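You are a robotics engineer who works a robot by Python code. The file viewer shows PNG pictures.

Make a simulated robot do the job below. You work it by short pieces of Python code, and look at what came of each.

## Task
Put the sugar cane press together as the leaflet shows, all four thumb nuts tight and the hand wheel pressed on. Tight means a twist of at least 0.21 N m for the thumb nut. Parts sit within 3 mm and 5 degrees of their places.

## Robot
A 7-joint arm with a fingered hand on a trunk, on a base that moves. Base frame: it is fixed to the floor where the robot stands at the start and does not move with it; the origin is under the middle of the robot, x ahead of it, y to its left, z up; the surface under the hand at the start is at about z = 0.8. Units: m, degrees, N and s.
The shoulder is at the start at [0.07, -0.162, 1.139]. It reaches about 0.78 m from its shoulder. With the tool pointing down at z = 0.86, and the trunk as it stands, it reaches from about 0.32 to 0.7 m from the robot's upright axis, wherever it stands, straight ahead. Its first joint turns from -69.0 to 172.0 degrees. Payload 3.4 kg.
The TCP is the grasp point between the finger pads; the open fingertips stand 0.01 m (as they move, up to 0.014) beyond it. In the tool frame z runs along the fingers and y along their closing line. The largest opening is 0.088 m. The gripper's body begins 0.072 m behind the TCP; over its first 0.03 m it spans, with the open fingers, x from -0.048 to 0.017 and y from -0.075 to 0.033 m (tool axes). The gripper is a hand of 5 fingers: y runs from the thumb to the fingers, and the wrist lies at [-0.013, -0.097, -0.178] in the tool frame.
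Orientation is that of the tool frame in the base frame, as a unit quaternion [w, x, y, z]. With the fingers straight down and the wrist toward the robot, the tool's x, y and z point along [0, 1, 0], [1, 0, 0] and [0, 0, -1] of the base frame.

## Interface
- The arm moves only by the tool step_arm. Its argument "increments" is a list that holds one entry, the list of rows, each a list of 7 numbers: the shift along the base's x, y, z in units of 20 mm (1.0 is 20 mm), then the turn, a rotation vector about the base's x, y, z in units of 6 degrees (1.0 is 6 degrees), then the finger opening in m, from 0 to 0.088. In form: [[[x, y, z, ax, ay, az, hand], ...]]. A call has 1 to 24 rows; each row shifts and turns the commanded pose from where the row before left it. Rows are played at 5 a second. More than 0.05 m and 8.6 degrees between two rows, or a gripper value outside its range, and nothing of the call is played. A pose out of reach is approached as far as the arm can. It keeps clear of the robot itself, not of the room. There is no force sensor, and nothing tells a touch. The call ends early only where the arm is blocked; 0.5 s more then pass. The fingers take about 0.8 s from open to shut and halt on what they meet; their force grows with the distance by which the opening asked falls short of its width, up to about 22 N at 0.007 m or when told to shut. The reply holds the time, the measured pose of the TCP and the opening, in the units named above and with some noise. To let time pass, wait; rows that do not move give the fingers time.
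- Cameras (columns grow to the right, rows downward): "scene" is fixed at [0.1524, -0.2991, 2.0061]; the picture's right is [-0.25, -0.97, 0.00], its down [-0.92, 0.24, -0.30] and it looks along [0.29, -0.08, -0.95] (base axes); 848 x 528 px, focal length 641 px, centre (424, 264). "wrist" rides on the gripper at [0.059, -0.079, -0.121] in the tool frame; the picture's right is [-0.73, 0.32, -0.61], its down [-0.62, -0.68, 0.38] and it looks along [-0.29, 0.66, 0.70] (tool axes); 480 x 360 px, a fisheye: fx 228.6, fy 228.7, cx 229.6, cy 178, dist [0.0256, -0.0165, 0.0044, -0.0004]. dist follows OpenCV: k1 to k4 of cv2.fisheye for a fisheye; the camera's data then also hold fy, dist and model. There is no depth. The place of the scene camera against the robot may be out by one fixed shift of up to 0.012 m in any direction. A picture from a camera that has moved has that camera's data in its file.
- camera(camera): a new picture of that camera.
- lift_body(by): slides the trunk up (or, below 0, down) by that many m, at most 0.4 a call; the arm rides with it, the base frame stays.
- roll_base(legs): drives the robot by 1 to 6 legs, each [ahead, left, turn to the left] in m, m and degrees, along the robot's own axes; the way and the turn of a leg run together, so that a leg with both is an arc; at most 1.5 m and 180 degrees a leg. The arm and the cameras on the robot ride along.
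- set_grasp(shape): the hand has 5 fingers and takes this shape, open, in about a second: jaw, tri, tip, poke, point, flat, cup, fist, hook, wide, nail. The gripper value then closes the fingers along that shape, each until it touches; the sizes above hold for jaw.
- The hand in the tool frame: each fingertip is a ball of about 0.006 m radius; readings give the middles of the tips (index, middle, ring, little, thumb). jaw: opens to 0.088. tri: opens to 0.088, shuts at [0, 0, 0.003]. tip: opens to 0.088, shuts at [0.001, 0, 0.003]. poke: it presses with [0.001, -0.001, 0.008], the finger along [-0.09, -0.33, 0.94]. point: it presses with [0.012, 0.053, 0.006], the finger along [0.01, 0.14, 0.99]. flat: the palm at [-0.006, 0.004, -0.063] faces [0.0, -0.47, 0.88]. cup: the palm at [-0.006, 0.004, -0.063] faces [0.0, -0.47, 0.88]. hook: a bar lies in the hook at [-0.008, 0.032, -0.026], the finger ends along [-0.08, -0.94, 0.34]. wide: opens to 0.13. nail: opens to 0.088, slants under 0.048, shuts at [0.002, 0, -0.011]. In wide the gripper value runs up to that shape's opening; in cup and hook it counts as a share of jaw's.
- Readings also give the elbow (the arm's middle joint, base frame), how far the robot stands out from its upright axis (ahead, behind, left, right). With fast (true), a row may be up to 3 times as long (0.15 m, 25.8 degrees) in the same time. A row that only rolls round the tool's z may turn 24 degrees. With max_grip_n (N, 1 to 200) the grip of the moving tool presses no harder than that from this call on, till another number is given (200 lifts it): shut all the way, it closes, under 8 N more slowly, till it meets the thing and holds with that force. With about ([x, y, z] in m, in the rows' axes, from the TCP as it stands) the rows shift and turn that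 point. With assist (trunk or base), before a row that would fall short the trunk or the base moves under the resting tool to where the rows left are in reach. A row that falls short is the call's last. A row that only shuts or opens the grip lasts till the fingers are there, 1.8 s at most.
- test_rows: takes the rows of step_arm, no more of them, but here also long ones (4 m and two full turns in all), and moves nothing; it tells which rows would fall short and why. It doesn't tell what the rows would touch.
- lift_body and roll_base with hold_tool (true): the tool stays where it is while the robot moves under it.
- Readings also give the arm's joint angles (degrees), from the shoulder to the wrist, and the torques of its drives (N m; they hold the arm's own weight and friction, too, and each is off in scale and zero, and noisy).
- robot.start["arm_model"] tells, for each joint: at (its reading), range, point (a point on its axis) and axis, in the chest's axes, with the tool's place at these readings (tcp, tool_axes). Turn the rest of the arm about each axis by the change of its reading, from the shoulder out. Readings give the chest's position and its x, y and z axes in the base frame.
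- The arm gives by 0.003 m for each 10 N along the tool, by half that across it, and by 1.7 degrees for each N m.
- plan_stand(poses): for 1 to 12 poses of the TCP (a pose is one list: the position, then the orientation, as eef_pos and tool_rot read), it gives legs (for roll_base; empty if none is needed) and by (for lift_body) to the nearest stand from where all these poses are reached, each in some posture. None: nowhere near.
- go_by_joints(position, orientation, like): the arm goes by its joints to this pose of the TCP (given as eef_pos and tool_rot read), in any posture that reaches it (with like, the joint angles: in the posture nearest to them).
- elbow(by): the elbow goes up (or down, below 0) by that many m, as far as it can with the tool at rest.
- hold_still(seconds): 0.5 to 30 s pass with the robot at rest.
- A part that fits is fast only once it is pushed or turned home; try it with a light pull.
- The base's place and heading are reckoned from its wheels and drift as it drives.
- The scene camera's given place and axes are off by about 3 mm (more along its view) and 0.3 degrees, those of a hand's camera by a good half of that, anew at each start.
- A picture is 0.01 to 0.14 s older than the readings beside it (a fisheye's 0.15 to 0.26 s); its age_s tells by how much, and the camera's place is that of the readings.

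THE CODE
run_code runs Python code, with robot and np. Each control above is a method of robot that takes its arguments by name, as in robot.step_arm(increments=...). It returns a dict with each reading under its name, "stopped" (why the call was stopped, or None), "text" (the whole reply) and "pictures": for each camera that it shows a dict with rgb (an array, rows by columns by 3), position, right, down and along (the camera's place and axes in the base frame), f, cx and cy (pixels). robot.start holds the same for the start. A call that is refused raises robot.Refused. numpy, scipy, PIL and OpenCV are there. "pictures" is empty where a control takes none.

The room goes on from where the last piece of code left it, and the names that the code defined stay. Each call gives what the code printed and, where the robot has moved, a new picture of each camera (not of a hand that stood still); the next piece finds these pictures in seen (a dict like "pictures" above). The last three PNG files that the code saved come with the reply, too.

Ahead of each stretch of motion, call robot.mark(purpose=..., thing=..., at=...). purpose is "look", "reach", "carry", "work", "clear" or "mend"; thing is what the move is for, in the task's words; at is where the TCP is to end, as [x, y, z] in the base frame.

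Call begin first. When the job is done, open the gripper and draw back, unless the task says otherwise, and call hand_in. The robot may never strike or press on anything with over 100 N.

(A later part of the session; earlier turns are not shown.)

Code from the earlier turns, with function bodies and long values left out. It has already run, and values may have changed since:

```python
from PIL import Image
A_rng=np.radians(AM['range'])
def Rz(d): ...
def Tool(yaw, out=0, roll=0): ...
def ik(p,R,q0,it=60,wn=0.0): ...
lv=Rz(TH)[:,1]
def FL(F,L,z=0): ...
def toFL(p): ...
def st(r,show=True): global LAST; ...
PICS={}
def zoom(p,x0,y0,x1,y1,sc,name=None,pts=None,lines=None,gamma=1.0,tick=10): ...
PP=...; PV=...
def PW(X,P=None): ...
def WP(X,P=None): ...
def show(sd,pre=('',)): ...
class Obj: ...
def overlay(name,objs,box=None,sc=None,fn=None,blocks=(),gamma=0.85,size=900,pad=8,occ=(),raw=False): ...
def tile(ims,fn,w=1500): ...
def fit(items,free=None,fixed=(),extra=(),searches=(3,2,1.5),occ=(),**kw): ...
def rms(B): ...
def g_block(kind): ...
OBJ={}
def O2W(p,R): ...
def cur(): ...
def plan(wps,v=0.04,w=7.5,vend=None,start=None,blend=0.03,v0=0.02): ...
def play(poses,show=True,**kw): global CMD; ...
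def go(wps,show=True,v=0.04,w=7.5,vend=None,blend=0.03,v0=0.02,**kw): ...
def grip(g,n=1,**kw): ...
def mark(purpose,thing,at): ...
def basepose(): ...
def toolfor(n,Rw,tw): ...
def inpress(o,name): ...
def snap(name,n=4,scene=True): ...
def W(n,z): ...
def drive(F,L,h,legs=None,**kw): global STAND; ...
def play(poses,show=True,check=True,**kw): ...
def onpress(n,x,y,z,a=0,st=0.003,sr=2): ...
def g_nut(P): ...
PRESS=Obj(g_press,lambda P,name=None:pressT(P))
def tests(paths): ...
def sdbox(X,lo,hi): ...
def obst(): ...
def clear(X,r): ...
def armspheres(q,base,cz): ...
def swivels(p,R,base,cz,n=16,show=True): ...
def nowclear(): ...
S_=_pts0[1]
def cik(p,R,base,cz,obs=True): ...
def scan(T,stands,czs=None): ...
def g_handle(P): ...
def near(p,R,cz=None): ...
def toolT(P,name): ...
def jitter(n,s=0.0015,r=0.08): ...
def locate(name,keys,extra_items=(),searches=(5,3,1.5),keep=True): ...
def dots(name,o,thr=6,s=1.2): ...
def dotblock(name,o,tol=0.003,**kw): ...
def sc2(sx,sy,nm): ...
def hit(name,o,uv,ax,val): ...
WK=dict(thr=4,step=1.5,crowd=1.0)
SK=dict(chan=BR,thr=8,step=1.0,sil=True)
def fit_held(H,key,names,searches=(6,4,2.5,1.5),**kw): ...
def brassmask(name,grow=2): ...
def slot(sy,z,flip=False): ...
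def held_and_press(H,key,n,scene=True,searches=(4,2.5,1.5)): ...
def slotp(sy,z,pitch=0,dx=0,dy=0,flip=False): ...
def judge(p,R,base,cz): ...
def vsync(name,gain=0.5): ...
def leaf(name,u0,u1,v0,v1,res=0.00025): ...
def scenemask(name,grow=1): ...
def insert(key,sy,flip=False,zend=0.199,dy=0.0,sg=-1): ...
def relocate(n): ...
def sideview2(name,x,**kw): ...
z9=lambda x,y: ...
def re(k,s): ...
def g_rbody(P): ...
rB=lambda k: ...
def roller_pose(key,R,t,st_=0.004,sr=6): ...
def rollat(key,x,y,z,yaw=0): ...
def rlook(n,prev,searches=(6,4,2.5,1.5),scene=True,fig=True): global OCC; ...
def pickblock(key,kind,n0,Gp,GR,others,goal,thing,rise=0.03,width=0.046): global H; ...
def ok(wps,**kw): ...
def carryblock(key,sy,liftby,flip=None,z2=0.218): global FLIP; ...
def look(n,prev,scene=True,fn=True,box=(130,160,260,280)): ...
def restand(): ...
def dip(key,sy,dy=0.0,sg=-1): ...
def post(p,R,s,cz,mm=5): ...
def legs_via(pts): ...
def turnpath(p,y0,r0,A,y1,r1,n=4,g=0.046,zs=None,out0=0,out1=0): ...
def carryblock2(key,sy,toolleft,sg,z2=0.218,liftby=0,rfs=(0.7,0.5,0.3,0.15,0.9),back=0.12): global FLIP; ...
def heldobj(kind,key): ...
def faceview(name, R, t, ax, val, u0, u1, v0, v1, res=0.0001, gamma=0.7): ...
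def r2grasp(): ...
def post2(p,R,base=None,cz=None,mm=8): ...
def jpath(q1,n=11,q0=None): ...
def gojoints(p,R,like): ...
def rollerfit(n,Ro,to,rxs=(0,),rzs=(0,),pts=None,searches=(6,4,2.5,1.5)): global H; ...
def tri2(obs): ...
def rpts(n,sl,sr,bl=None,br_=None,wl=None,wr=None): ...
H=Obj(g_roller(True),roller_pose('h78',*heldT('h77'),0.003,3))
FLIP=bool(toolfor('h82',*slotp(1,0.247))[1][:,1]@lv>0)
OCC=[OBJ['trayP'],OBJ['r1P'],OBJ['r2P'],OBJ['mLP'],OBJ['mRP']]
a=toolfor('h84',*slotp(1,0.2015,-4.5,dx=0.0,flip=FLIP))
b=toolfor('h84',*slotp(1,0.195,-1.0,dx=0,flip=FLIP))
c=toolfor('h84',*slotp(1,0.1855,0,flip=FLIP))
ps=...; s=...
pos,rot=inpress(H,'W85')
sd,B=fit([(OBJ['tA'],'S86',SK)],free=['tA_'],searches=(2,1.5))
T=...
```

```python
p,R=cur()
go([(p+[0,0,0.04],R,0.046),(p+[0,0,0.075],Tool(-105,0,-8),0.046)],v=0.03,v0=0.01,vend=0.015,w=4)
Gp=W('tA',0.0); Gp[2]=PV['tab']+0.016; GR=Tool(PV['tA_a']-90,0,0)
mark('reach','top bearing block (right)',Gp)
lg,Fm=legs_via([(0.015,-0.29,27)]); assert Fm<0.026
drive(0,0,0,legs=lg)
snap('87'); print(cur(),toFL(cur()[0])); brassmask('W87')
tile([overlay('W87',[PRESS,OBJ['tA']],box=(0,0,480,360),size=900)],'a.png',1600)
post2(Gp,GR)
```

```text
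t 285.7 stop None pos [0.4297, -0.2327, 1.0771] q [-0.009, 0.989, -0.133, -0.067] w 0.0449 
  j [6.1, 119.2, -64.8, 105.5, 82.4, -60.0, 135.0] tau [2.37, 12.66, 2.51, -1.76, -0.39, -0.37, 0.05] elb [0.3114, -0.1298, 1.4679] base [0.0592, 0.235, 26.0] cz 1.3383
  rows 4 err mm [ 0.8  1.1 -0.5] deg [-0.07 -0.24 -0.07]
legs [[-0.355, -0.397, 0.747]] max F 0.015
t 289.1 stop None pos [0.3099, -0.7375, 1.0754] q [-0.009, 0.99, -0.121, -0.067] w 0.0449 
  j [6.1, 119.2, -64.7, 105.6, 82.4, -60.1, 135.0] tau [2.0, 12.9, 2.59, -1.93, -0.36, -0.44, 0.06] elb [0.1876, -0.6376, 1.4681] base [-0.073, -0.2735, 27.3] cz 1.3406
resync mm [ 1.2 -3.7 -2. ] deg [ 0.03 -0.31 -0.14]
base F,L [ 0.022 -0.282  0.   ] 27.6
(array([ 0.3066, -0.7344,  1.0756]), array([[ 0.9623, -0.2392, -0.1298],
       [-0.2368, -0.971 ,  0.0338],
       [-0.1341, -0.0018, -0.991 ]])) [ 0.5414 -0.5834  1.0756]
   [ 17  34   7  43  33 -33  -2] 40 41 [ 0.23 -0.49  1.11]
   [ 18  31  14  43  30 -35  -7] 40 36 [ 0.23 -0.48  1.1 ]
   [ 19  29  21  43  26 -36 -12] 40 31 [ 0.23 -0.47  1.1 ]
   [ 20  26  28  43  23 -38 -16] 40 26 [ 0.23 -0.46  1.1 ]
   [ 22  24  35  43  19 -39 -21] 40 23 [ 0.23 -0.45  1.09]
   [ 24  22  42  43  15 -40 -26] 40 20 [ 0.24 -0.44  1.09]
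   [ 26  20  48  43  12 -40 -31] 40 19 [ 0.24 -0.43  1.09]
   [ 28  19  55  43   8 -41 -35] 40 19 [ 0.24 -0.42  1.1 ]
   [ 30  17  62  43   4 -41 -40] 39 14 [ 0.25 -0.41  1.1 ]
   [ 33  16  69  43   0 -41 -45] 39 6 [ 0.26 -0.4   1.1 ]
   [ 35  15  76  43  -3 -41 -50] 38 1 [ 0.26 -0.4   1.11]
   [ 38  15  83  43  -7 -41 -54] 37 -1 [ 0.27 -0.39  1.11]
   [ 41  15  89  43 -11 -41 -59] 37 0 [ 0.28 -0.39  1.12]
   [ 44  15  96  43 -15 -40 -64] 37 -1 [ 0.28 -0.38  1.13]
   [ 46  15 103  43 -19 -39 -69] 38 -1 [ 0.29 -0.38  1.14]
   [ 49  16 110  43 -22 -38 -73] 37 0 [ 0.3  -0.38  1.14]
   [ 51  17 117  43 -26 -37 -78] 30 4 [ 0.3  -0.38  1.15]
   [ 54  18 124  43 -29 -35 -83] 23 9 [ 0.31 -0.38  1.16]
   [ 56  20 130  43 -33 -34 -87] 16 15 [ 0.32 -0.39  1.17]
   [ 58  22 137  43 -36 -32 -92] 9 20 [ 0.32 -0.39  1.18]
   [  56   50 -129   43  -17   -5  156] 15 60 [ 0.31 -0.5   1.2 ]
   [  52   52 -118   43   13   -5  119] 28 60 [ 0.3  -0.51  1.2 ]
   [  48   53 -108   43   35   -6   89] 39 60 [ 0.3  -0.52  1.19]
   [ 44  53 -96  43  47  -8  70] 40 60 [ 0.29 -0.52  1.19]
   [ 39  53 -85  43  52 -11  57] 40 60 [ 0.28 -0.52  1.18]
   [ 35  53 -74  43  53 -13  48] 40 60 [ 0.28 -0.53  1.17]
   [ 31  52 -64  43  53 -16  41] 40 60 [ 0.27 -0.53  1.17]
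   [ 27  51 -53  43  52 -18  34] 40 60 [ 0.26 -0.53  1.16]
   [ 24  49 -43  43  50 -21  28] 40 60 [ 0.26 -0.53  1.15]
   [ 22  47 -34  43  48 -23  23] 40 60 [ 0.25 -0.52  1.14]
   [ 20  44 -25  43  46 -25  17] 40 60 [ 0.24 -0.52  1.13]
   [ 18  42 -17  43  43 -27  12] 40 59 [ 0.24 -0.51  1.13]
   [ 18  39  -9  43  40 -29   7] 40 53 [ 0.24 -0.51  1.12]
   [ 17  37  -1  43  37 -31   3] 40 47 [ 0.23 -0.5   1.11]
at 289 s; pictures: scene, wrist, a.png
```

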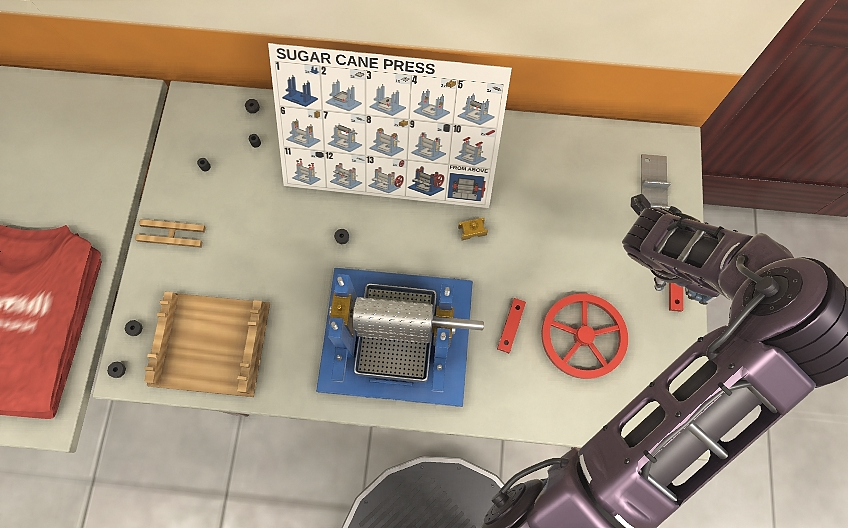

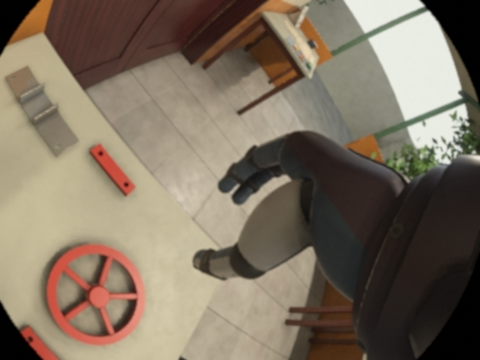

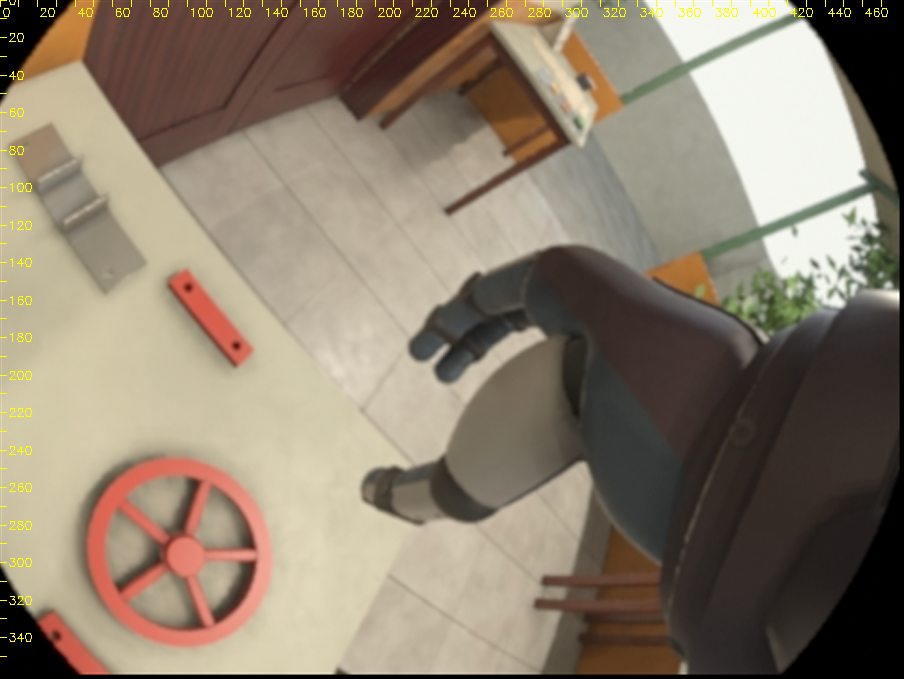

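```python
def pathclear(wps,n=8,q0=None,show=True):
    ps=plan(wps); b=basepose(); cz=LAST['chest position'][2]; q=np.radians(LAST['joint angles']) if q0 is None else np.radians(q0); Rb=Rz(b[2]); out=[]
    for p,R,g in ps:
        p,R=O2W(p,R); q,e,a=ik(Rb.T@(p-np.array([b[0],b[1],cz])),Rb.T@R,q,15); X,r,pts=armspheres(q,b,cz)
        m=np.degrees(np.minimum(q-A_rng[:,0],A_rng[:,1]-q)); out.append((round(clear(X,r)*1e3),int(m.min()),round(e*1e3)))
    if show: print('  clear',[o[0] for o in out],'margin',min(o[1] for o in out),'err',max(o[2] for o in out),'end q',np.degrees(q).round())
    return min(o[0] for o in out)
p,R=cur(); A=Gp+[0,0,0.07]
wps=[(FL(0.62,-0.45)[:2].tolist()+[1.03],Tool(-55,0,-3),0.046),(FL(0.69,-0.32)[:2].tolist()+[0.95],Tool(-12,0,0),0.046),(A,GR,0.046)]
g,t=ok(wps+[(Gp,GR)]); print(g,t); c=pathclear(wps+[(Gp,GR)])
if g and c>35:
    go(wps); print(nowclear())
    snap('88'); brassmask('W88')
    B=locate('W88',['press','nA'],[(OBJ['tA'],'W88',WK)],searches=(12,7,4,2.5,1.5))
    tile([overlay('W88',[PRESS,OBJ['tA'],OBJ['nA']],box=(0,0,480,360),size=1100,blocks=B),overlay('W88',[OBJ['tA']],size=400,pad=20)],'a.png',1600)
```

```text
True every row is in reach
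  clear [266, 242, 220, 199, 181, 163, 146, 127, 111, 97, 86, 78, 67, 60, 61, 61, 61] margin 22 err 0 end q [ 25.  49. -48.  42.  51. -19.  31.]
t 293.5 stop None pos [0.57, -0.5105, 0.8899] q [0.0, 0.719, 0.695, -0.001] w 0.045 
  j [20.9, 62.1, -43.4, 66.5, 42.4, -32.0, 46.3] tau [7.77, 10.67, 4.51, 0.56, -0.15, 0.32, -0.05] elb [0.2467, -0.5845, 1.1944] base [-0.073, -0.2735, 27.3] cz 1.3402
  rows 16 err mm [2.2 0.2 2.2] deg [-0.08  0.08 -0.01]
61
W88tx=-0.0(1.5)  W88ty=-0.3(1.5)  W88tz=-2.4(0.4)  st10a=0.55(0.09)  st10x=-4.4(1.5)  st10y=-3.3(1.8)
  rot [ 0.03 -0.02  0.06] W88:31/1.09 W88:53/0.25 W88:129/0.56
at 293 s; pictures: scene, wrist, a.png
```

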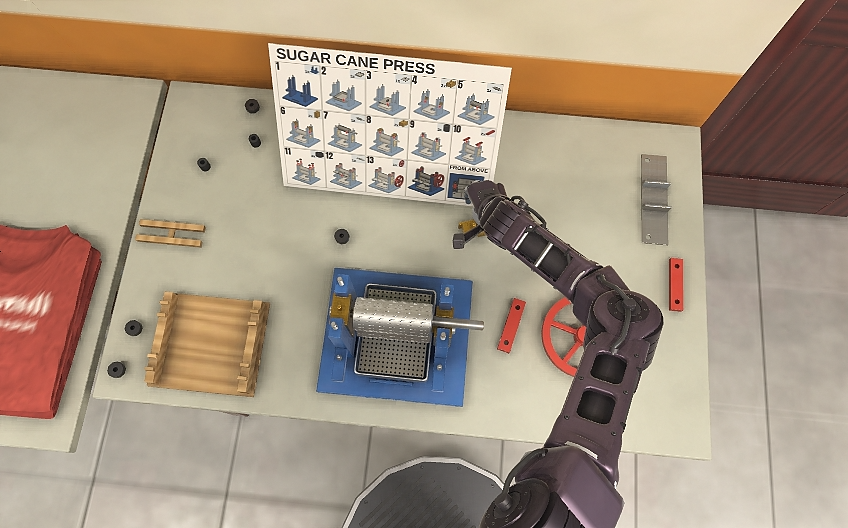

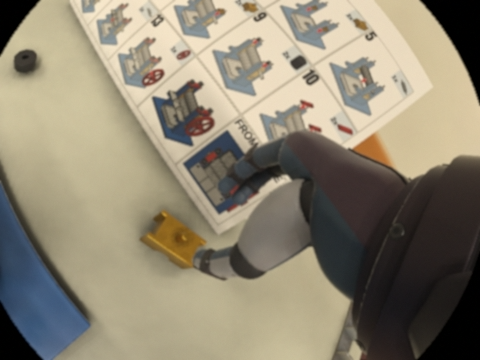

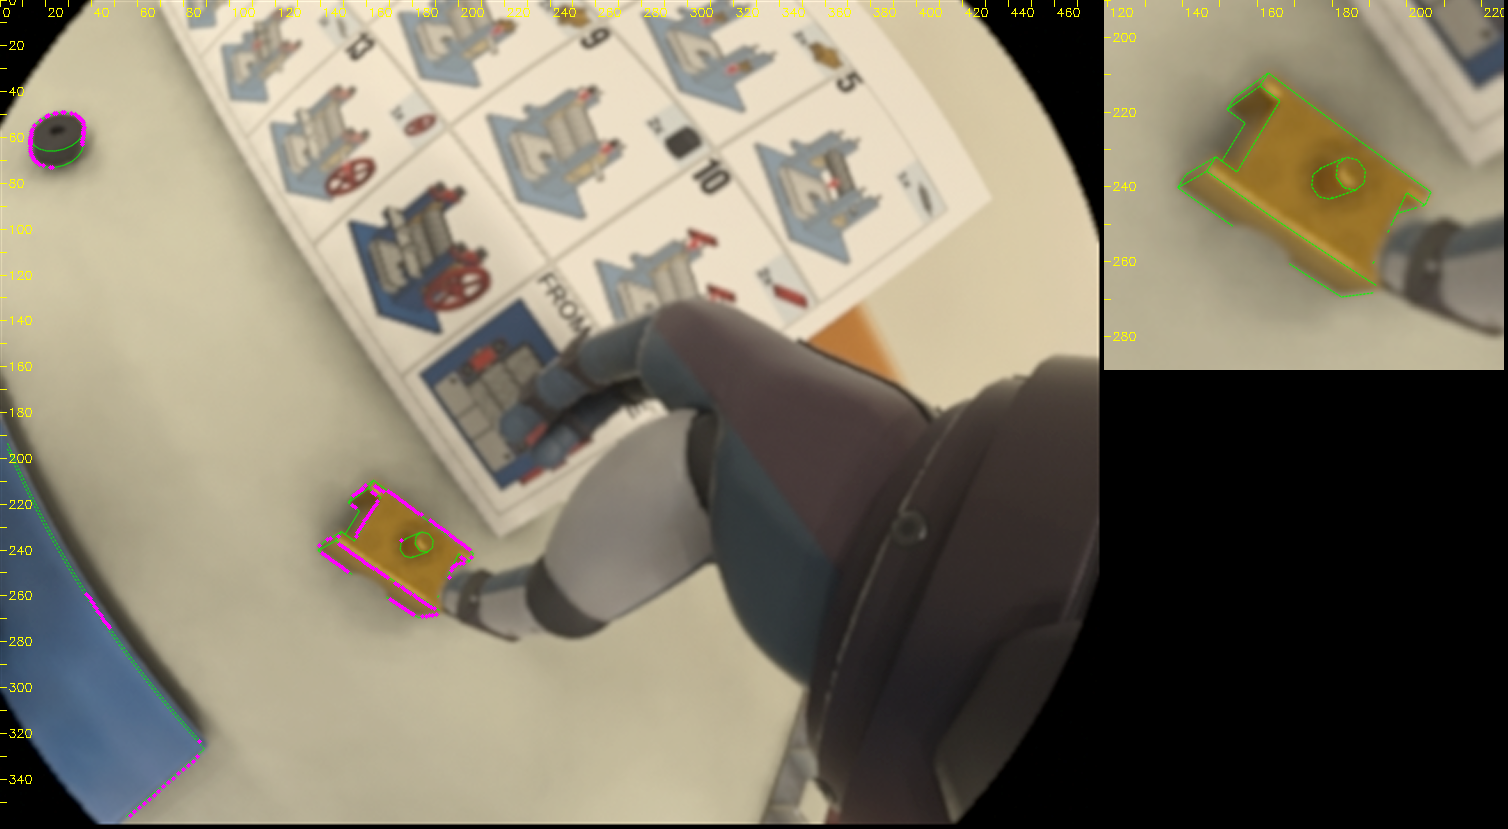

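```python
Gp[2]=PV['tab']+0.0165
im=pickblock('tA','t',89,Gp,GR,['press','nA'],PW([0,-0.085,0.2]),'top bearing block (right)',rise=0.05)
```

```text
t 294.9 stop None pos [0.5682, -0.5077, 0.819] q [-0.001, 0.719, 0.695, 0.0] w 0.045 
  j [25.0, 50.1, -47.0, 44.8, 47.7, -20.8, 34.3] tau [8.31, 9.28, 3.32, 0.33, -0.16, 0.43, 0.02] elb [0.2577, -0.5327, 1.1566] base [-0.073, -0.2735, 27.3] cz 1.3402
  rows 5 err mm [1.  1.6 0.8] deg [0.08 0.08 0.28]
clear 61
W89tx=-0.3(0.2)  W89ty=-0.5(0.3)  W89tz=1.7(0.3)
  rot [ 0.02 -0.03 -0.07] W89:29/1.10 W89:9/1.80 W89:92/1.36
tool-goal [ 0.6 -0.2  1.7]
[ 0.0001 -0.0006  0.0182]
vsync mm [ 0.6 -0.2  1.7] deg [0.09 0.12 0.2 ]
t 296.9 stop None pos [0.5682, -0.5077, 0.8191] q [0.0, 0.719, 0.695, -0.001] w 0.0203 
  j [24.8, 50.1, -46.8, 45.1, 47.0, -21.1, 34.9] tau [9.26, 9.36, 4.14, 0.72, -0.21, 0.48, 0.03] elb [0.2594, -0.534, 1.155] base [-0.073, -0.2735, 27.3] cz 1.3391
  rows 1 err mm [0.7 1.7 0.1] deg [-0.13  0.02  0.19]
[[0.0064, 0.0158, 0.0029], [-0.0071, 0.0159, 0.0034], [-0.0211, -0.0069, -0.0516], [-0.0304, -0.0076, -0.0571], [0.0004, -0.0199, 0.0017]]
t 298.1 stop None pos [0.5673, -0.5103, 0.872] q [0.0, 0.719, 0.695, -0.001] w 0.0203 
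  j [20.4, 59.2, -42.5, 62.7, 41.4, -30.1, 44.7] tau [8.63, 10.7, 4.94, 0.73, -0.25, 0.56, -0.02] elb [0.2482, -0.5715, 1.1817] base [-0.073, -0.2735, 27.3] cz 1.3392
  rows 4 err mm [-0.2 -0.9  3. ] deg [-0.13  0.02  0.19]
[[0.0081, 0.0162, 0.0041], [-0.0071, 0.0159, 0.0034], [-0.0205, -0.0048, -0.0537], [-0.031, -0.0063, -0.0587], [0.0004, -0.0199, 0.0017]]
h90_rx=2.74(0.62)  h90_ry=-1.28(0.82)  h90_rz=0.26(0.64)  h90_tx=-0.0(0.3)  h90_ty=1.4(0.6)  h90_tz=0.0(0.9)
W90:111/0.54
at 298 s; pictures: scene, wrist, a.png
```

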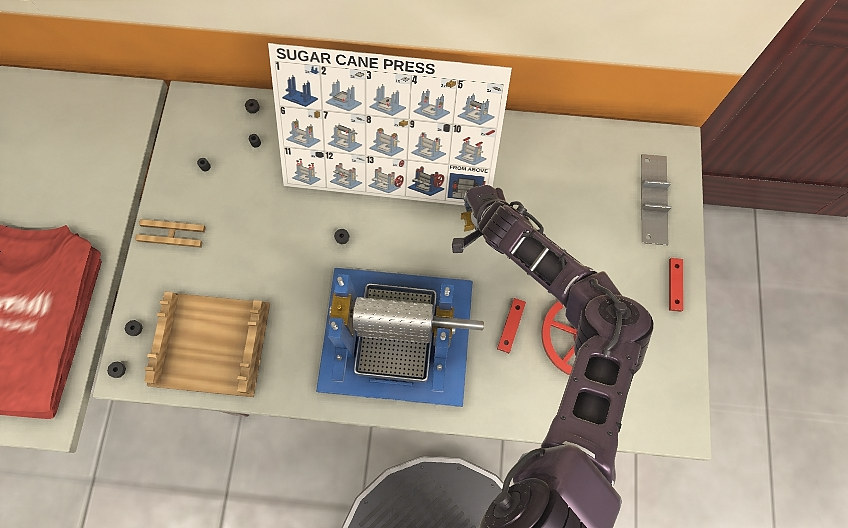

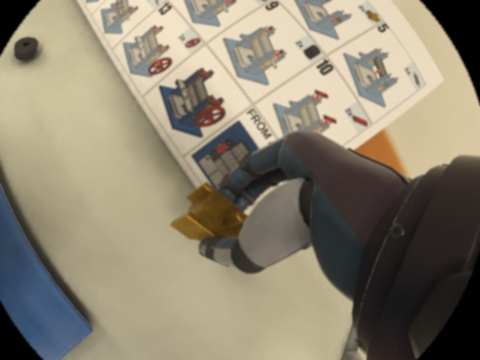

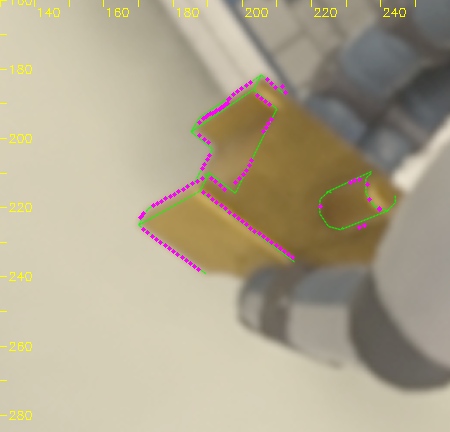

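```python
FLIP=bool(toolfor('h90',*slotp(-1,0.247))[1][:,1]@lv<0)
p1,R1=toolfor('h90',*slotp(-1,0.25,4,dx=-0.001,flip=FLIP)); p2,R2=toolfor('h90',*slotp(-1,0.218,4,dx=-0.001,flip=FLIP)); p3,R3=toolfor('h90',*slotp(-1,0.183,0,flip=FLIP))
print(WP(cur()[0]),WP(p3))
wps=[(PW([0.19,-0.135,0.19]),Tool(22)),(PW([0.10,-0.115,0.28]),Tool(52)),(p1+[0,0,0.005],R1),(p2,R2)]
g,t=ok(wps+[(p3,R3)]); print(g,t); c=pathclear(wps+[(p3,R3)])
if g and c>35:
    go(wps,v=0.035,vend=0.005,blend=0.012); print(nowclear(),LAST['fingertips'])
    B=look('91','90')
```

```text
[ 0.2268 -0.1274  0.0673] [-0.0003 -0.0844  0.2012]
True every row is in reach
  clear [52, 60, 75, 95, 112, 133, 143, 142, 130, 118, 88, 69, 59] margin 23 err 0 end q [ 15.  94. -56. 119.  91. -14. -27.]
t 301.9 stop None pos [0.3713, -0.3881, 1.0379] q [-0.019, 0.184, 0.982, 0.029] w 0.0193 
  j [19.7, 97.4, -55.0, 120.3, 107.4, -20.0, -36.4] tau [4.55, 9.63, 5.8, 0.48, 0.09, 0.4, 0.05] elb [0.2128, -0.6516, 1.3605] base [-0.073, -0.2735, 27.3] cz 1.3406
  rows 14 err mm [0.7 0.6 0.1] deg [ 0.22 -0.14 -0.3 ]
88 [[0.0081, 0.0162, 0.0041], [-0.007, 0.0158, 0.0041], [-0.022, -0.0037, -0.0542], [-0.0309, -0.0044, -0.0588], [0.0004, -0.0199, 0.0017]]
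W91tx=-1.1(0.3)  W91ty=-0.1(0.3)  W91tz=-0.8(0.4)
  rot [ 0.03 -0.01 -0.02] W91:574/0.33
W91tx=-1.0(0.3)  W91ty=0.0(0.3)  W91tz=-0.9(0.4)  h91_rx=-1.03(0.66)  h91_ry=0.13(0.60)  h91_rz=-0.63(0.47)  h91_tx=0.5(0.2)  h91_ty=0.5(0.4)  h91_tz=0.7(0.5)
W91:103/0.37 W91:570/0.34 S91:30/0.31
IN PRESS [  0.  -84.8 217.7] [  6.   -2.  178.9]
at 302 s; pictures: scene, wrist, a.png
```

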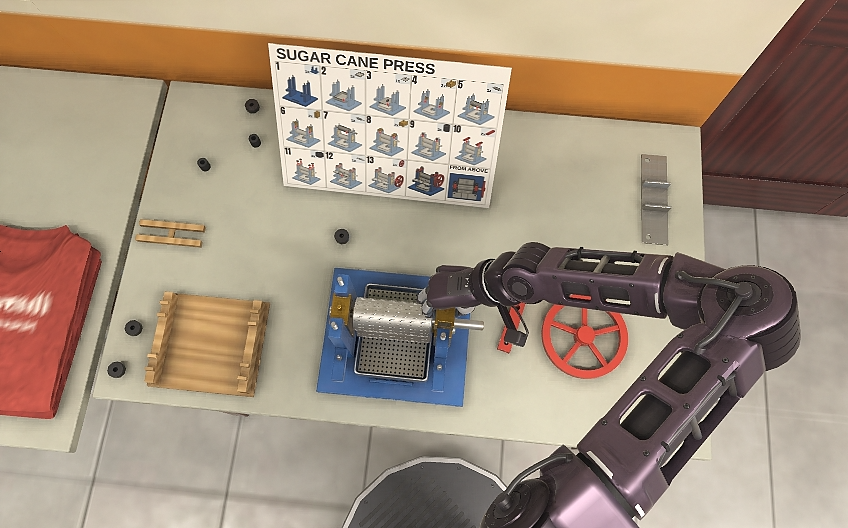

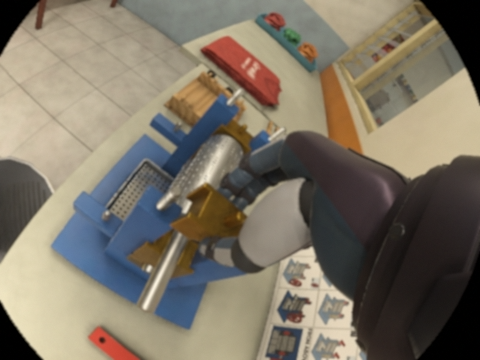

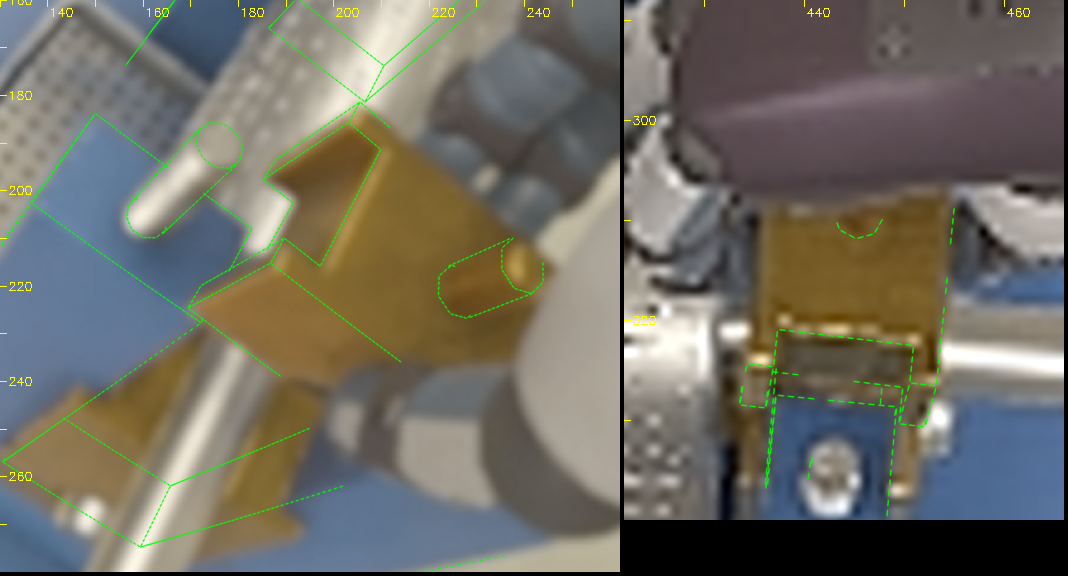

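```python
vsync('W91',0.6)
dip('h91',-1,sg=1); print(LAST['fingertips'])
B=look('92','91')
Image.fromarray(np.hstack([zoom(PICS['S86'],440,150,520,220,5),zoom(PICS['S92'],440,150,520,220,5)])).save('b.png')
```

```text
vsync mm [ 1.5 -0.  -1. ] deg [ 0.24 -0.15 -0.3 ]
t 303.0 stop None pos [0.3713, -0.3887, 1.0267] q [-0.034, 0.176, 0.984, 0.023] w 0.0198 
  j [19.9, 95.1, -55.0, 117.8, 108.9, -22.8, -38.8] tau [4.51, 9.62, 5.64, 0.62, 0.25, 0.48, -0.02] elb [0.2141, -0.6514, 1.3464] base [-0.073, -0.2735, 27.3] cz 1.3406
  rows 4 err mm [-0.3 -0.5  0.2] deg [ 0.2  -0.23 -0.01]
[[0.0081, 0.0162, 0.0041], [-0.0083, 0.0156, 0.0042], [-0.0213, -0.0027, -0.0554], [-0.0309, -0.0044, -0.0588], [0.0004, -0.0199, 0.0017]]
W92tx=-0.3(0.3)  W92ty=0.5(0.3)  W92tz=1.6(0.4)
  rot [ 0.01 -0.03 -0.  ] W92:496/0.34
W92tx=-0.3(0.3)  W92ty=0.5(0.3)  W92tz=1.5(0.4)  h92_rx=-0.96(0.63)  h92_ry=1.43(0.61)  h92_rz=-1.44(0.51)  h92_tx=-0.1(0.2)  h92_ty=0.7(0.4)  h92_tz=0.9(0.6)
W92:98/0.48 W92:485/0.34 S92:17/0.35
IN PRESS [ -0.2 -84.9 209.2] [  6.2  -1.8 178.4]
at 303 s; pictures: scene, wrist, a.png, b.png
```

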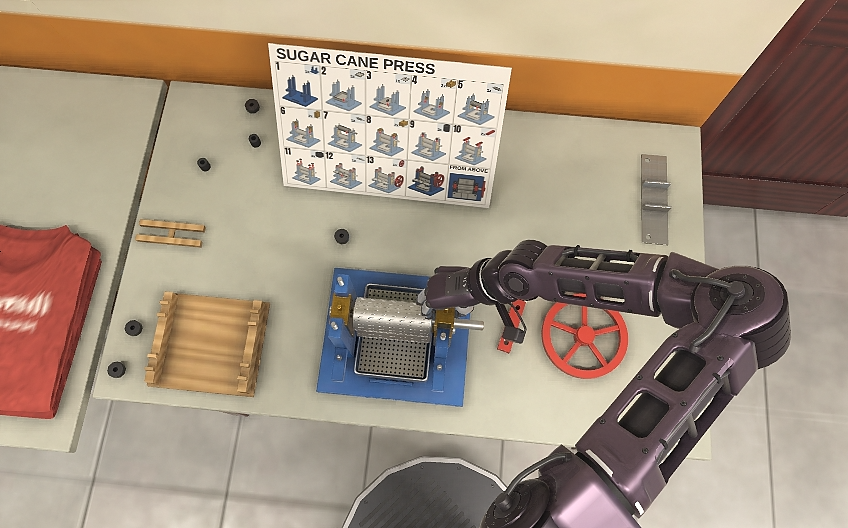

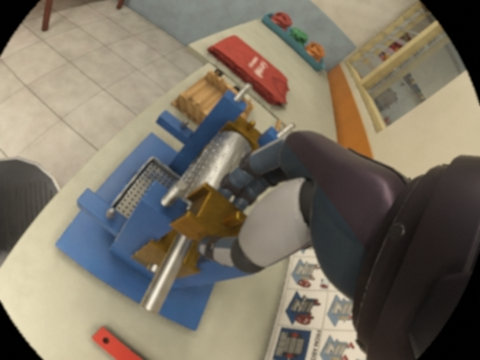

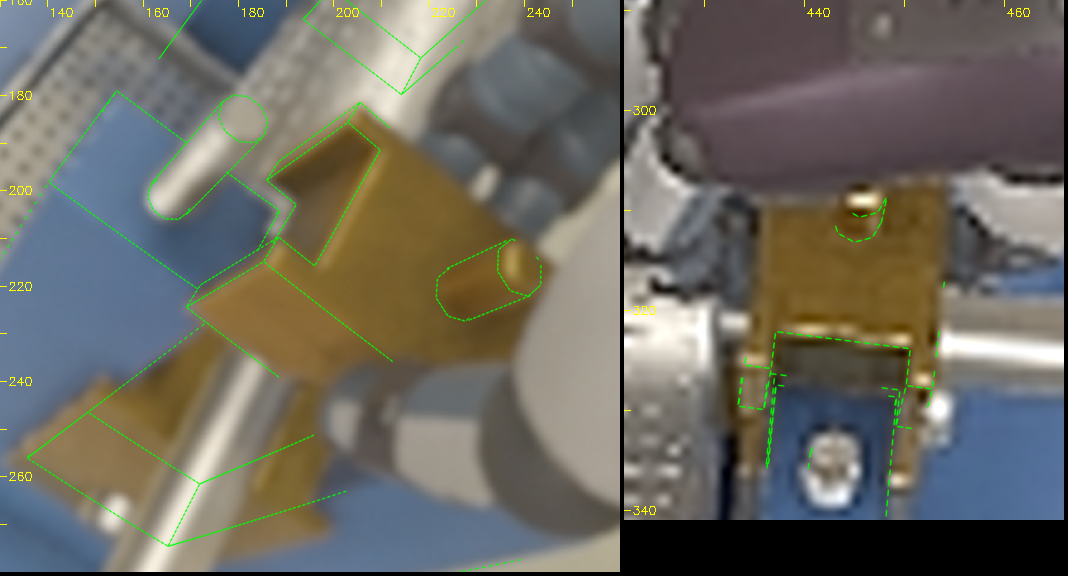

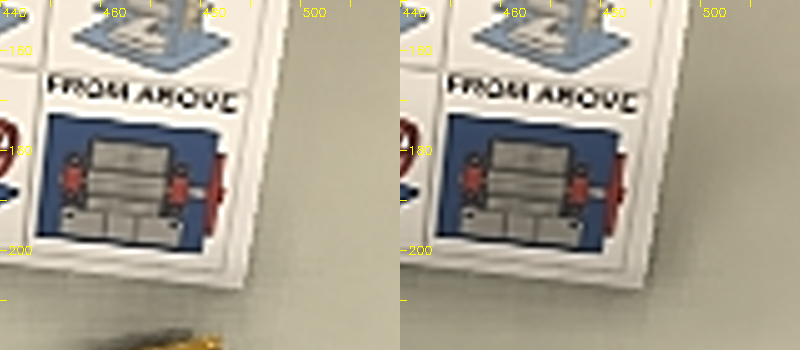

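```python
vsync('W92',0.6)
ps=[]; s=tuple(CMD)
for z_,pt,dx in ((0.2072,5.2,0.0008),(0.2045,4.5,0.0008),(0.198,1.5,0.0004)):
    ps+=plan([toolfor('h92',*slotp(-1,z_,pt,dx=dx,dy=0.0,flip=FLIP))],v=0.0035,w=4,vend=0.0035,start=s); s=ps[-1]
play(ps); print(LAST['fingertips']); B=look('93','92')
```

```text
vsync mm [1.  0.3 0.8] deg [ 0.19 -0.2  -0.01]
t 304.1 stop None pos [0.3723, -0.3885, 1.018] q [-0.018, 0.164, 0.986, 0.007] w 0.019 
  j [19.2, 93.4, -54.4, 118.1, 100.4, -23.5, -33.4] tau [5.43, 10.01, 5.69, 1.34, 0.11, 0.76, 0.03] elb [0.2189, -0.6531, 1.3419] base [-0.073, -0.2736, 27.3] cz 1.3393
  rows 4 err mm [-0.2 -1.   1.8] deg [-0.16  0.35 -0.1 ]
[[0.0081, 0.0162, 0.0041], [-0.0056, 0.0147, 0.0038], [-0.0213, -0.0027, -0.0554], [-0.0309, -0.0044, -0.0588], [0.0011, -0.0209, 0.0026]]
W93tx=0.0(0.2)  W93ty=0.7(0.3)  W93tz=1.3(0.4)
  rot [-0.03  0.07 -0.2 ] W93:551/0.49
W93tx=-0.0(0.2)  W93ty=0.9(0.3)  W93tz=1.3(0.4)  h93_rx=1.17(0.70)  h93_ry=-0.61(0.74)  h93_rz=-0.48(0.52)  h93_tx=0.9(0.3)  h93_ty=0.7(0.4)  h93_tz=0.5(0.6)
W93:93/0.61 W93:552/0.51 S93:17/0.45
IN PRESS [ -0.5 -85.7 199.8] [  4.2   2.3 179.4]
at 304 s; pictures: scene, wrist, a.png
```

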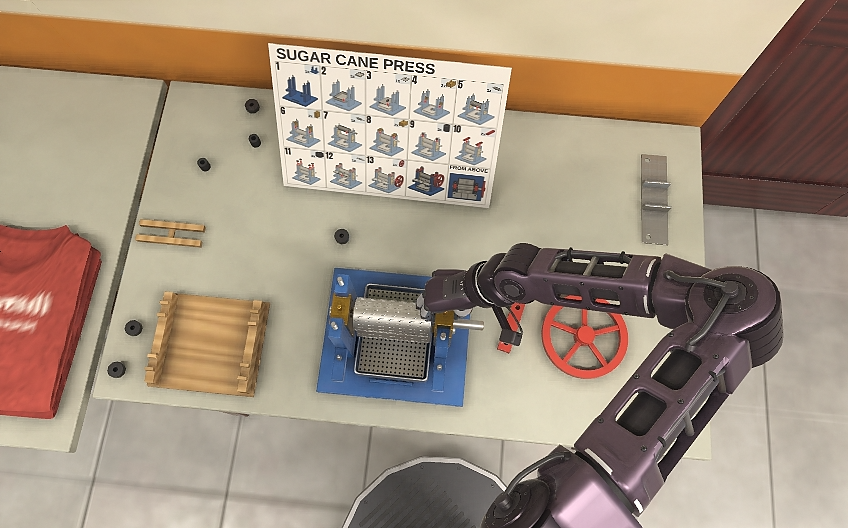

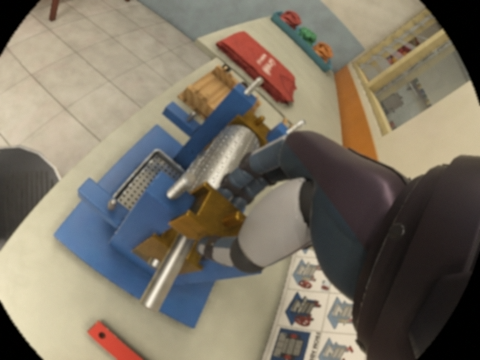

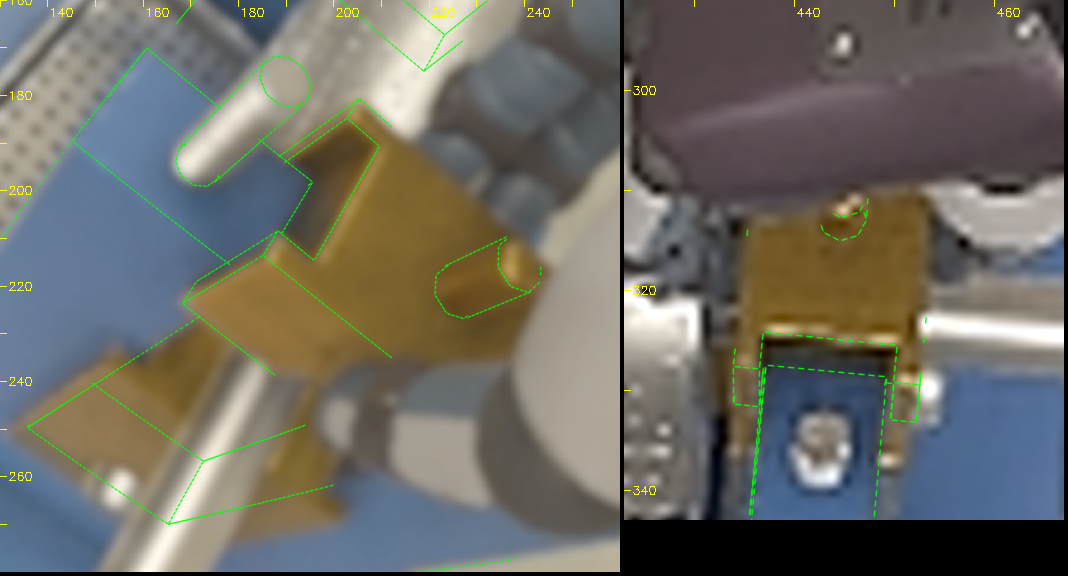

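```python
vsync('W93',0.6)
c=toolfor('h93',*slotp(-1,0.1875,0,flip=FLIP)); print(WP(c[0]))
go([c],v=0.005,w=2,vend=0.004); print(LAST['fingertips']); B=look('94','93',fn=False)
pos,rot=inpress(H,'W94')
if pos[2]<192:
    mark('clear','top bearing block (right)',cur()[0]+[0,0,0.08])
    grip(0.038); snap('95'); brassmask('W95'); locate('W95',['press'],searches=(6,4,2.5,1.5))
    OBJ['tRP']=Obj(g_block('t'),onpress('tRP',0,-0.085,0.162,st=0.0005,sr=1.5)); PP['tRP_tz']=(0.162,0.01)
    sd,B=fit([(OBJ['tRP'],'W95',WK)],free=['tRP'],occ=[PRESS],searches=(4,2.5,1.5)); show(sd); rms(B)
    tile([overlay('W95',[OBJ['tRP'],PRESS],box=(110,170,250,290),size=700,gamma=0.7,raw=True)],'b.png',1600)
```

```text
vsync mm [ 0.1 -0.1  1.3] deg [-0.06  0.63 -0.06]
[ 0.0011 -0.0823  0.2036]
t 305.0 stop None pos [0.3713, -0.388, 1.0062] q [0.005, 0.157, 0.987, 0.014] w 0.0185 
  j [17.6, 92.7, -56.0, 118.1, 95.7, -19.0, -32.7] tau [5.14, 9.19, 5.75, 1.6, 0.06, 0.87, 0.02] elb [0.2186, -0.6498, 1.3348] base [-0.073, -0.2735, 27.3] cz 1.3393
  rows 3 err mm [-1.2 -0.8  0.9] deg [-0.14 -0.01  0.21]
[[0.0081, 0.0162, 0.0041], [-0.0056, 0.0147, 0.0038], [-0.0213, -0.0027, -0.0554], [-0.0309, -0.0044, -0.0588], [0.0011, -0.0209, 0.0026]]
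W94tx=-1.1(0.2)  W94ty=1.0(0.2)  W94tz=2.5(0.3)
  rot [ 0.11  0.   -0.17] W94:560/0.61
W94tx=-0.8(0.2)  W94ty=1.2(0.2)  W94tz=2.4(0.3)  h94_rx=-0.08(0.70)  h94_ry=-0.65(0.94)  h94_rz=-0.73(0.69)  h94_tx=0.3(0.4)  h94_ty=-0.0(0.5)  h94_tz=-0.7(0.6)
W94:85/0.48 W94:563/0.62 S94:26/0.41
IN PRESS [ -1.1 -85.5 186.6] [  0.8   0.2 179.3]
t 306.3 stop None pos [0.3711, -0.3867, 1.003] q [0.005, 0.156, 0.988, 0.014] w 0.0391 
  j [17.7, 92.6, -56.0, 118.0, 96.2, -19.0, -33.3] tau [4.16, 9.94, 4.9, 0.64, 0.0, 0.36, 0.03] elb [0.2188, -0.6531, 1.337] base [-0.073, -0.2735, 27.3] cz 1.3399
  rows 1 err mm [-1.4  0.5 -2.3] deg [-0.14 -0.01  0.34]
W95tx=-0.2(0.2)  W95ty=0.9(0.2)  W95tz=0.6(0.3)
  rot [ 0.05  0.   -0.07] W95:579/0.47
tRP_rx=0.33(0.79)  tRP_ry=0.49(0.76)  tRP_rz=-1.08(0.66)  tRP_tx=0.2(0.4)  tRP_ty=-85.3(0.4)  tRP_tz=162.7(0.8)
W95:66/0.34
at 306 s; pictures: scene, wrist, b.png
```

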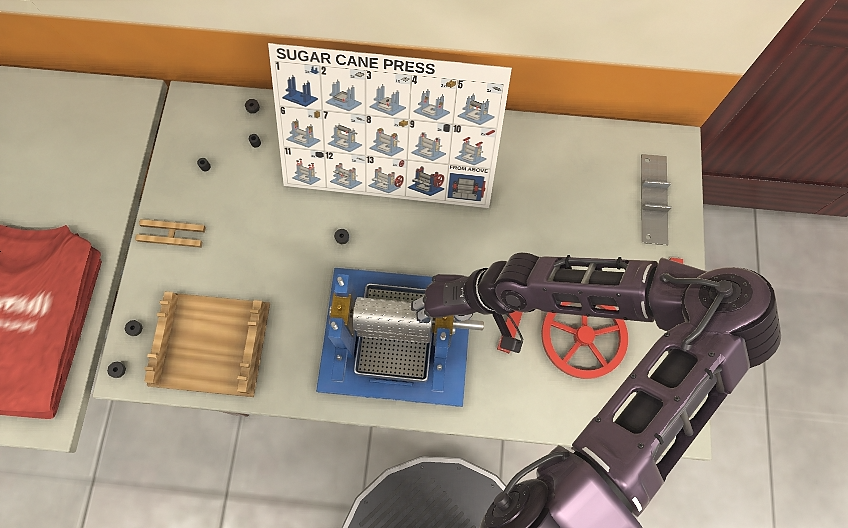

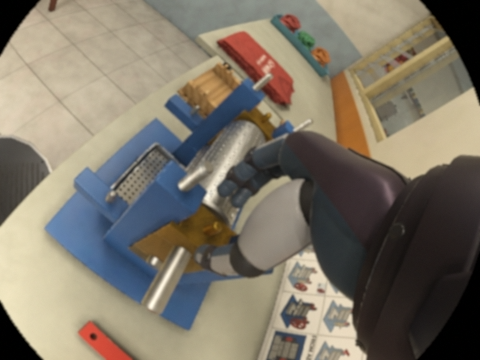

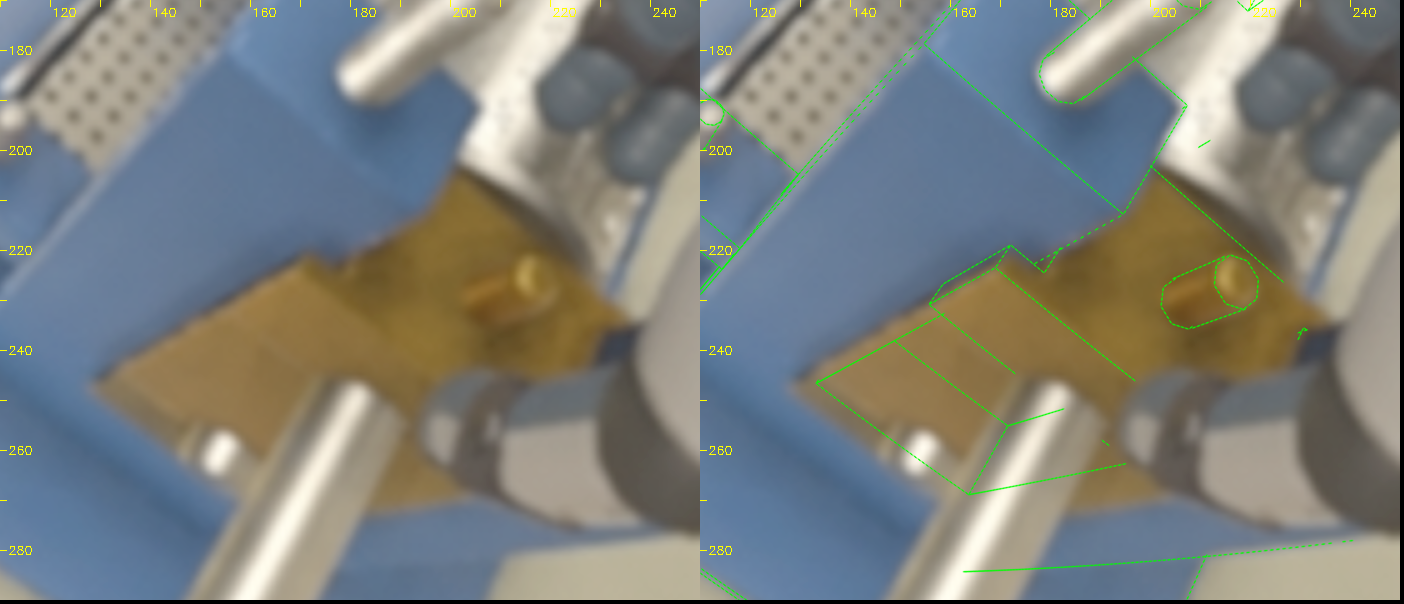

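```python
OCC.append(OBJ['tRP'])
print(sorted(k for k in PICS if k[0]=='W'))
ims=[zoom(PICS[n],0,0,480,360,1.55,gamma=0.7,tick=0) for n in('W59','W60','W62','W69')]
tile(ims,'a.png',1500)
print(S_, LAST['chest position'], LAST['trunk travel left (down, up)'])
for k in('sA','sB','nB','nA','nC','nD'): print(k,toFL(W(k,0)).round(3))
print({k:round(PV[k]*1e3,1) for k in PV if k[:3] in('nu_','sp_')})
```

```text
['W0', 'W1', 'W10', 'W11', 'W12', 'W13', 'W14', 'W15', 'W16', 'W17', 'W18', 'W19', 'W2', 'W20', 'W21', 'W22', 'W23', 'W24', 'W25', 'W26', 'W27', 'W28', 'W29', 'W3', 'W30', 'W31', 'W32', 'W33', 'W34', 'W35', 'W36', 'W37', 'W38', 'W39', 'W4', 'W40', 'W41', 'W42', 'W43', 'W44', 'W45', 'W46', 'W47', 'W48', 'W49', 'W5', 'W50', 'W51', 'W52', 'W53', 'W54', 'W55', 'W56', 'W57', 'W58', 'W59', 'W6', 'W60', 'W61', 'W62', 'W63', 'W64', 'W65', 'W66', 'W67', 'W68', 'W69', 'W7', 'W70', 'W71', 'W72', 'W73', 'W74', 'W75', 'W76', 'W77', 'W78', 'W79', 'W8', 'W80', 'W81', 'W82', 'W83', 'W84', 'W85', 'W86', 'W87', 'W88', 'W89', 'W9', 'W90', 'W91', 'W92', 'W93', 'W94', 'W95']
[ 0.0694 -0.1595  0.0003] [-0.0738, -0.275, 1.3399] [-0.826, 0.114]
sA [0.792 0.279 0.8  ]
sB [0.856 0.185 0.8  ]
nB [0.939 0.207 0.8  ]
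nA [ 0.666 -0.023  0.8  ]
nC [0.444 0.346 0.8  ]
nD [0.363 0.359 0.8  ]
{'nu_h': np.float64(10.8), 'nu_r': np.float64(14.7), 'sp_h': np.float64(19.5), 'sp_r': np.float64(10.7)}
at 306 s; pictures: a.png
```

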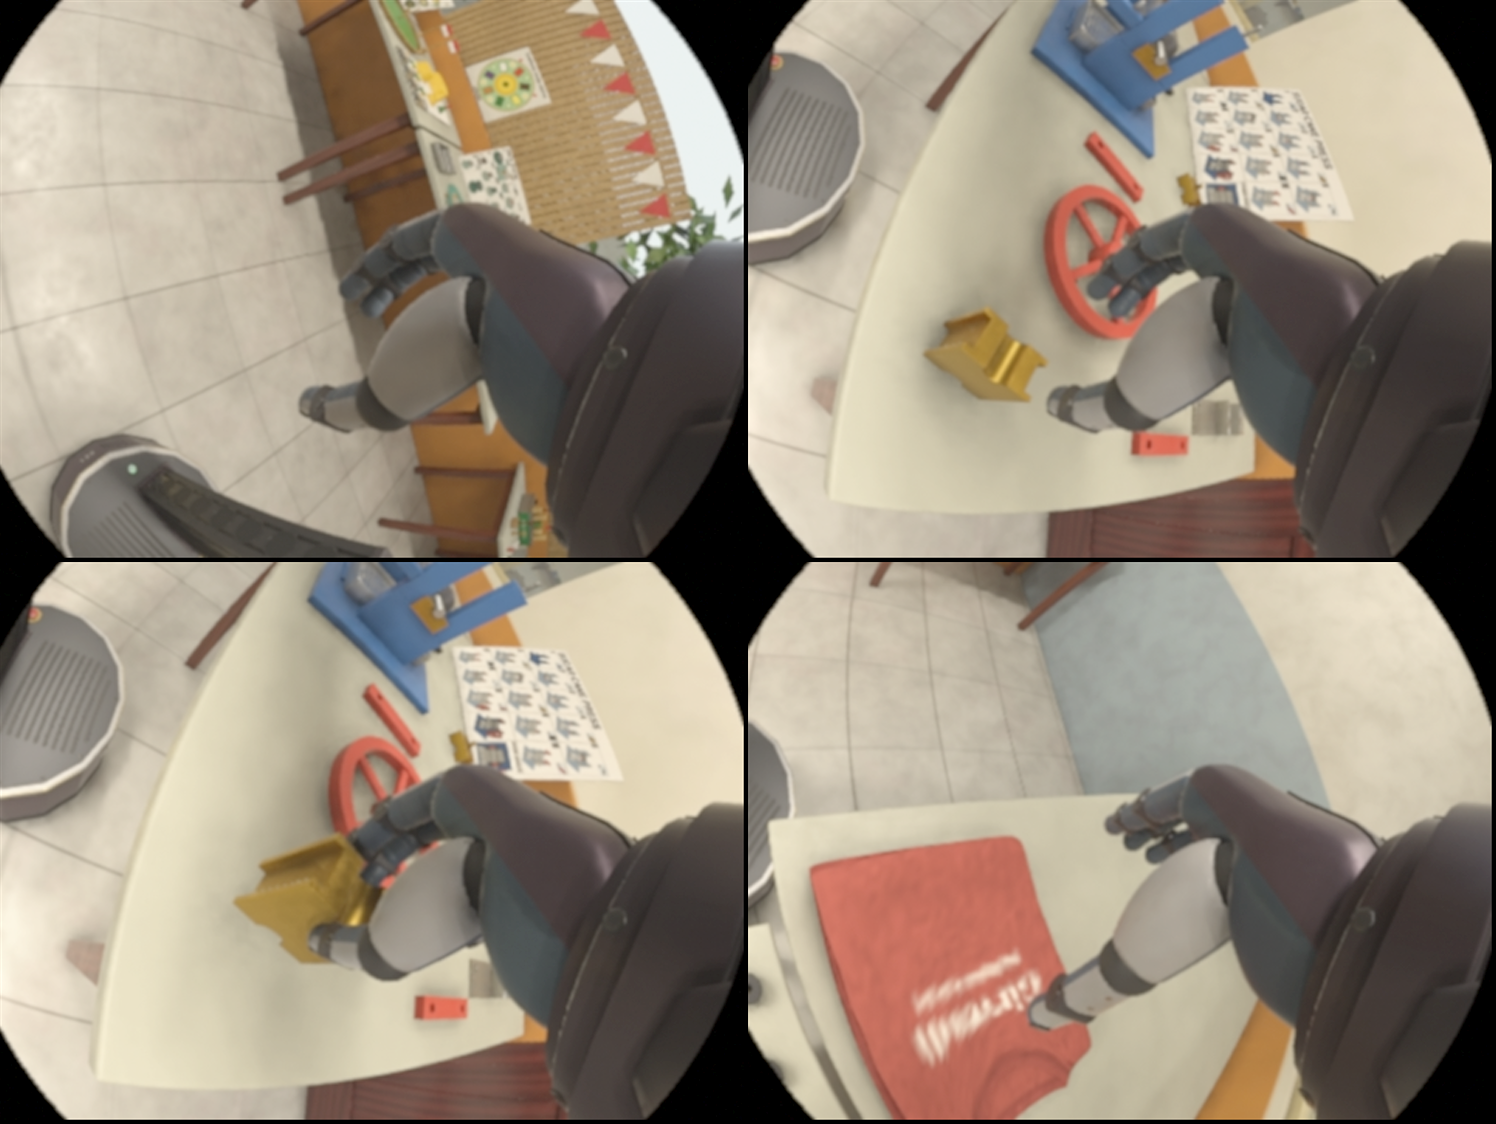

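```python
tile([zoom(PICS['W60'],100,0,180,80,6),zoom(PICS['W62'],105,0,185,80,6),zoom(PICS['S59'],210,400,280,425,7),zoom(PICS['S59'],555,435,625,460,7),zoom(PICS['W60'],30,230,80,280,6),zoom(PICS['W59'],20,270,260,360,5,gamma=0.5)],'a.png',1500)
print(robot.start['text'])
am=robot.start['arm_model']; print(am)
```

```text
time_s: 0.0
eef_pos: [0.507, -0.208, 1.1177]
tool_rot: [-0.001, 0.707, 0.707, 0.0]
gripper_width: 0.0876
shape: jaw
fingertips: [[0.0047, 0.0485, 0.0018], [-0.0094, 0.0498, 0.0026], [-0.0234, 0.0505, -0.0001], [-0.0365, 0.0482, -0.0162], [0.0002, -0.0505, 0.0008]]
joint angles: [117.8, 57.1, -93.8, 109.1, 81.4, -80.9, 52.8]
joint torques: [10.29, -2.64, 5.36, -1.59, -0.47, 0.29, 0.0]
elbow: [0.2386, -0.4069, 1.2285]
trunk travel left (down, up): [-0.625, 0.315]
robot x, y, heading: [-0.0031, 0.0007, 0.2]
stands out: [0.572, 0.261, 0.261, 0.473]
chest position: [0.0012, -0.0028, 1.138]
chest axes: [[1.0, 0.0, -0.0006], [0.0, 1.0, 0.0019], [0.0006, -0.0019, 1.0]]
{'at': [117.84, 57.08, -93.79, 109.08, 81.43, -80.86, 52.82], 'range': [[-66.0, 170.0], [-23.0, 147.0], [-147.0, 147.0], [2.0, 144.0], [-164.0, 164.0], [-81.0, 81.0], [-172.0, 172.0]], 'point': [[0.0693, -0.0929, 0.0002], [0.0693, -0.1595, 0.0004], [0.1138, -0.2372, 0.0241], [0.2397, -0.4031, 0.0888], [0.3076, -0.3549, 0.1181], [0.4091, -0.2151, 0.159], [0.4423, -0.2153, 0.1151]], 'axis': [[0.0, -1.0, 0.0019], [0.4676, -0.0017, -0.884], [0.4805, -0.8389, 0.2558], [-0.4175, 0.0377, 0.9079], [0.5719, 0.7874, 0.2303], [0.636, -0.6029, 0.4817], [0.6024, -0.0022, -0.7982]], 'slides': [False, False, False, False, False, False, False], 'tcp': [0.5061, -0.203, -0.0188], 'tool_axes': [[-0.0001, 1.0, -0.0028], [1.0, 0.0001, 0.0007], [0.0007, -0.0028, -1.0]]}
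at 306 s; pictures: a.png
```

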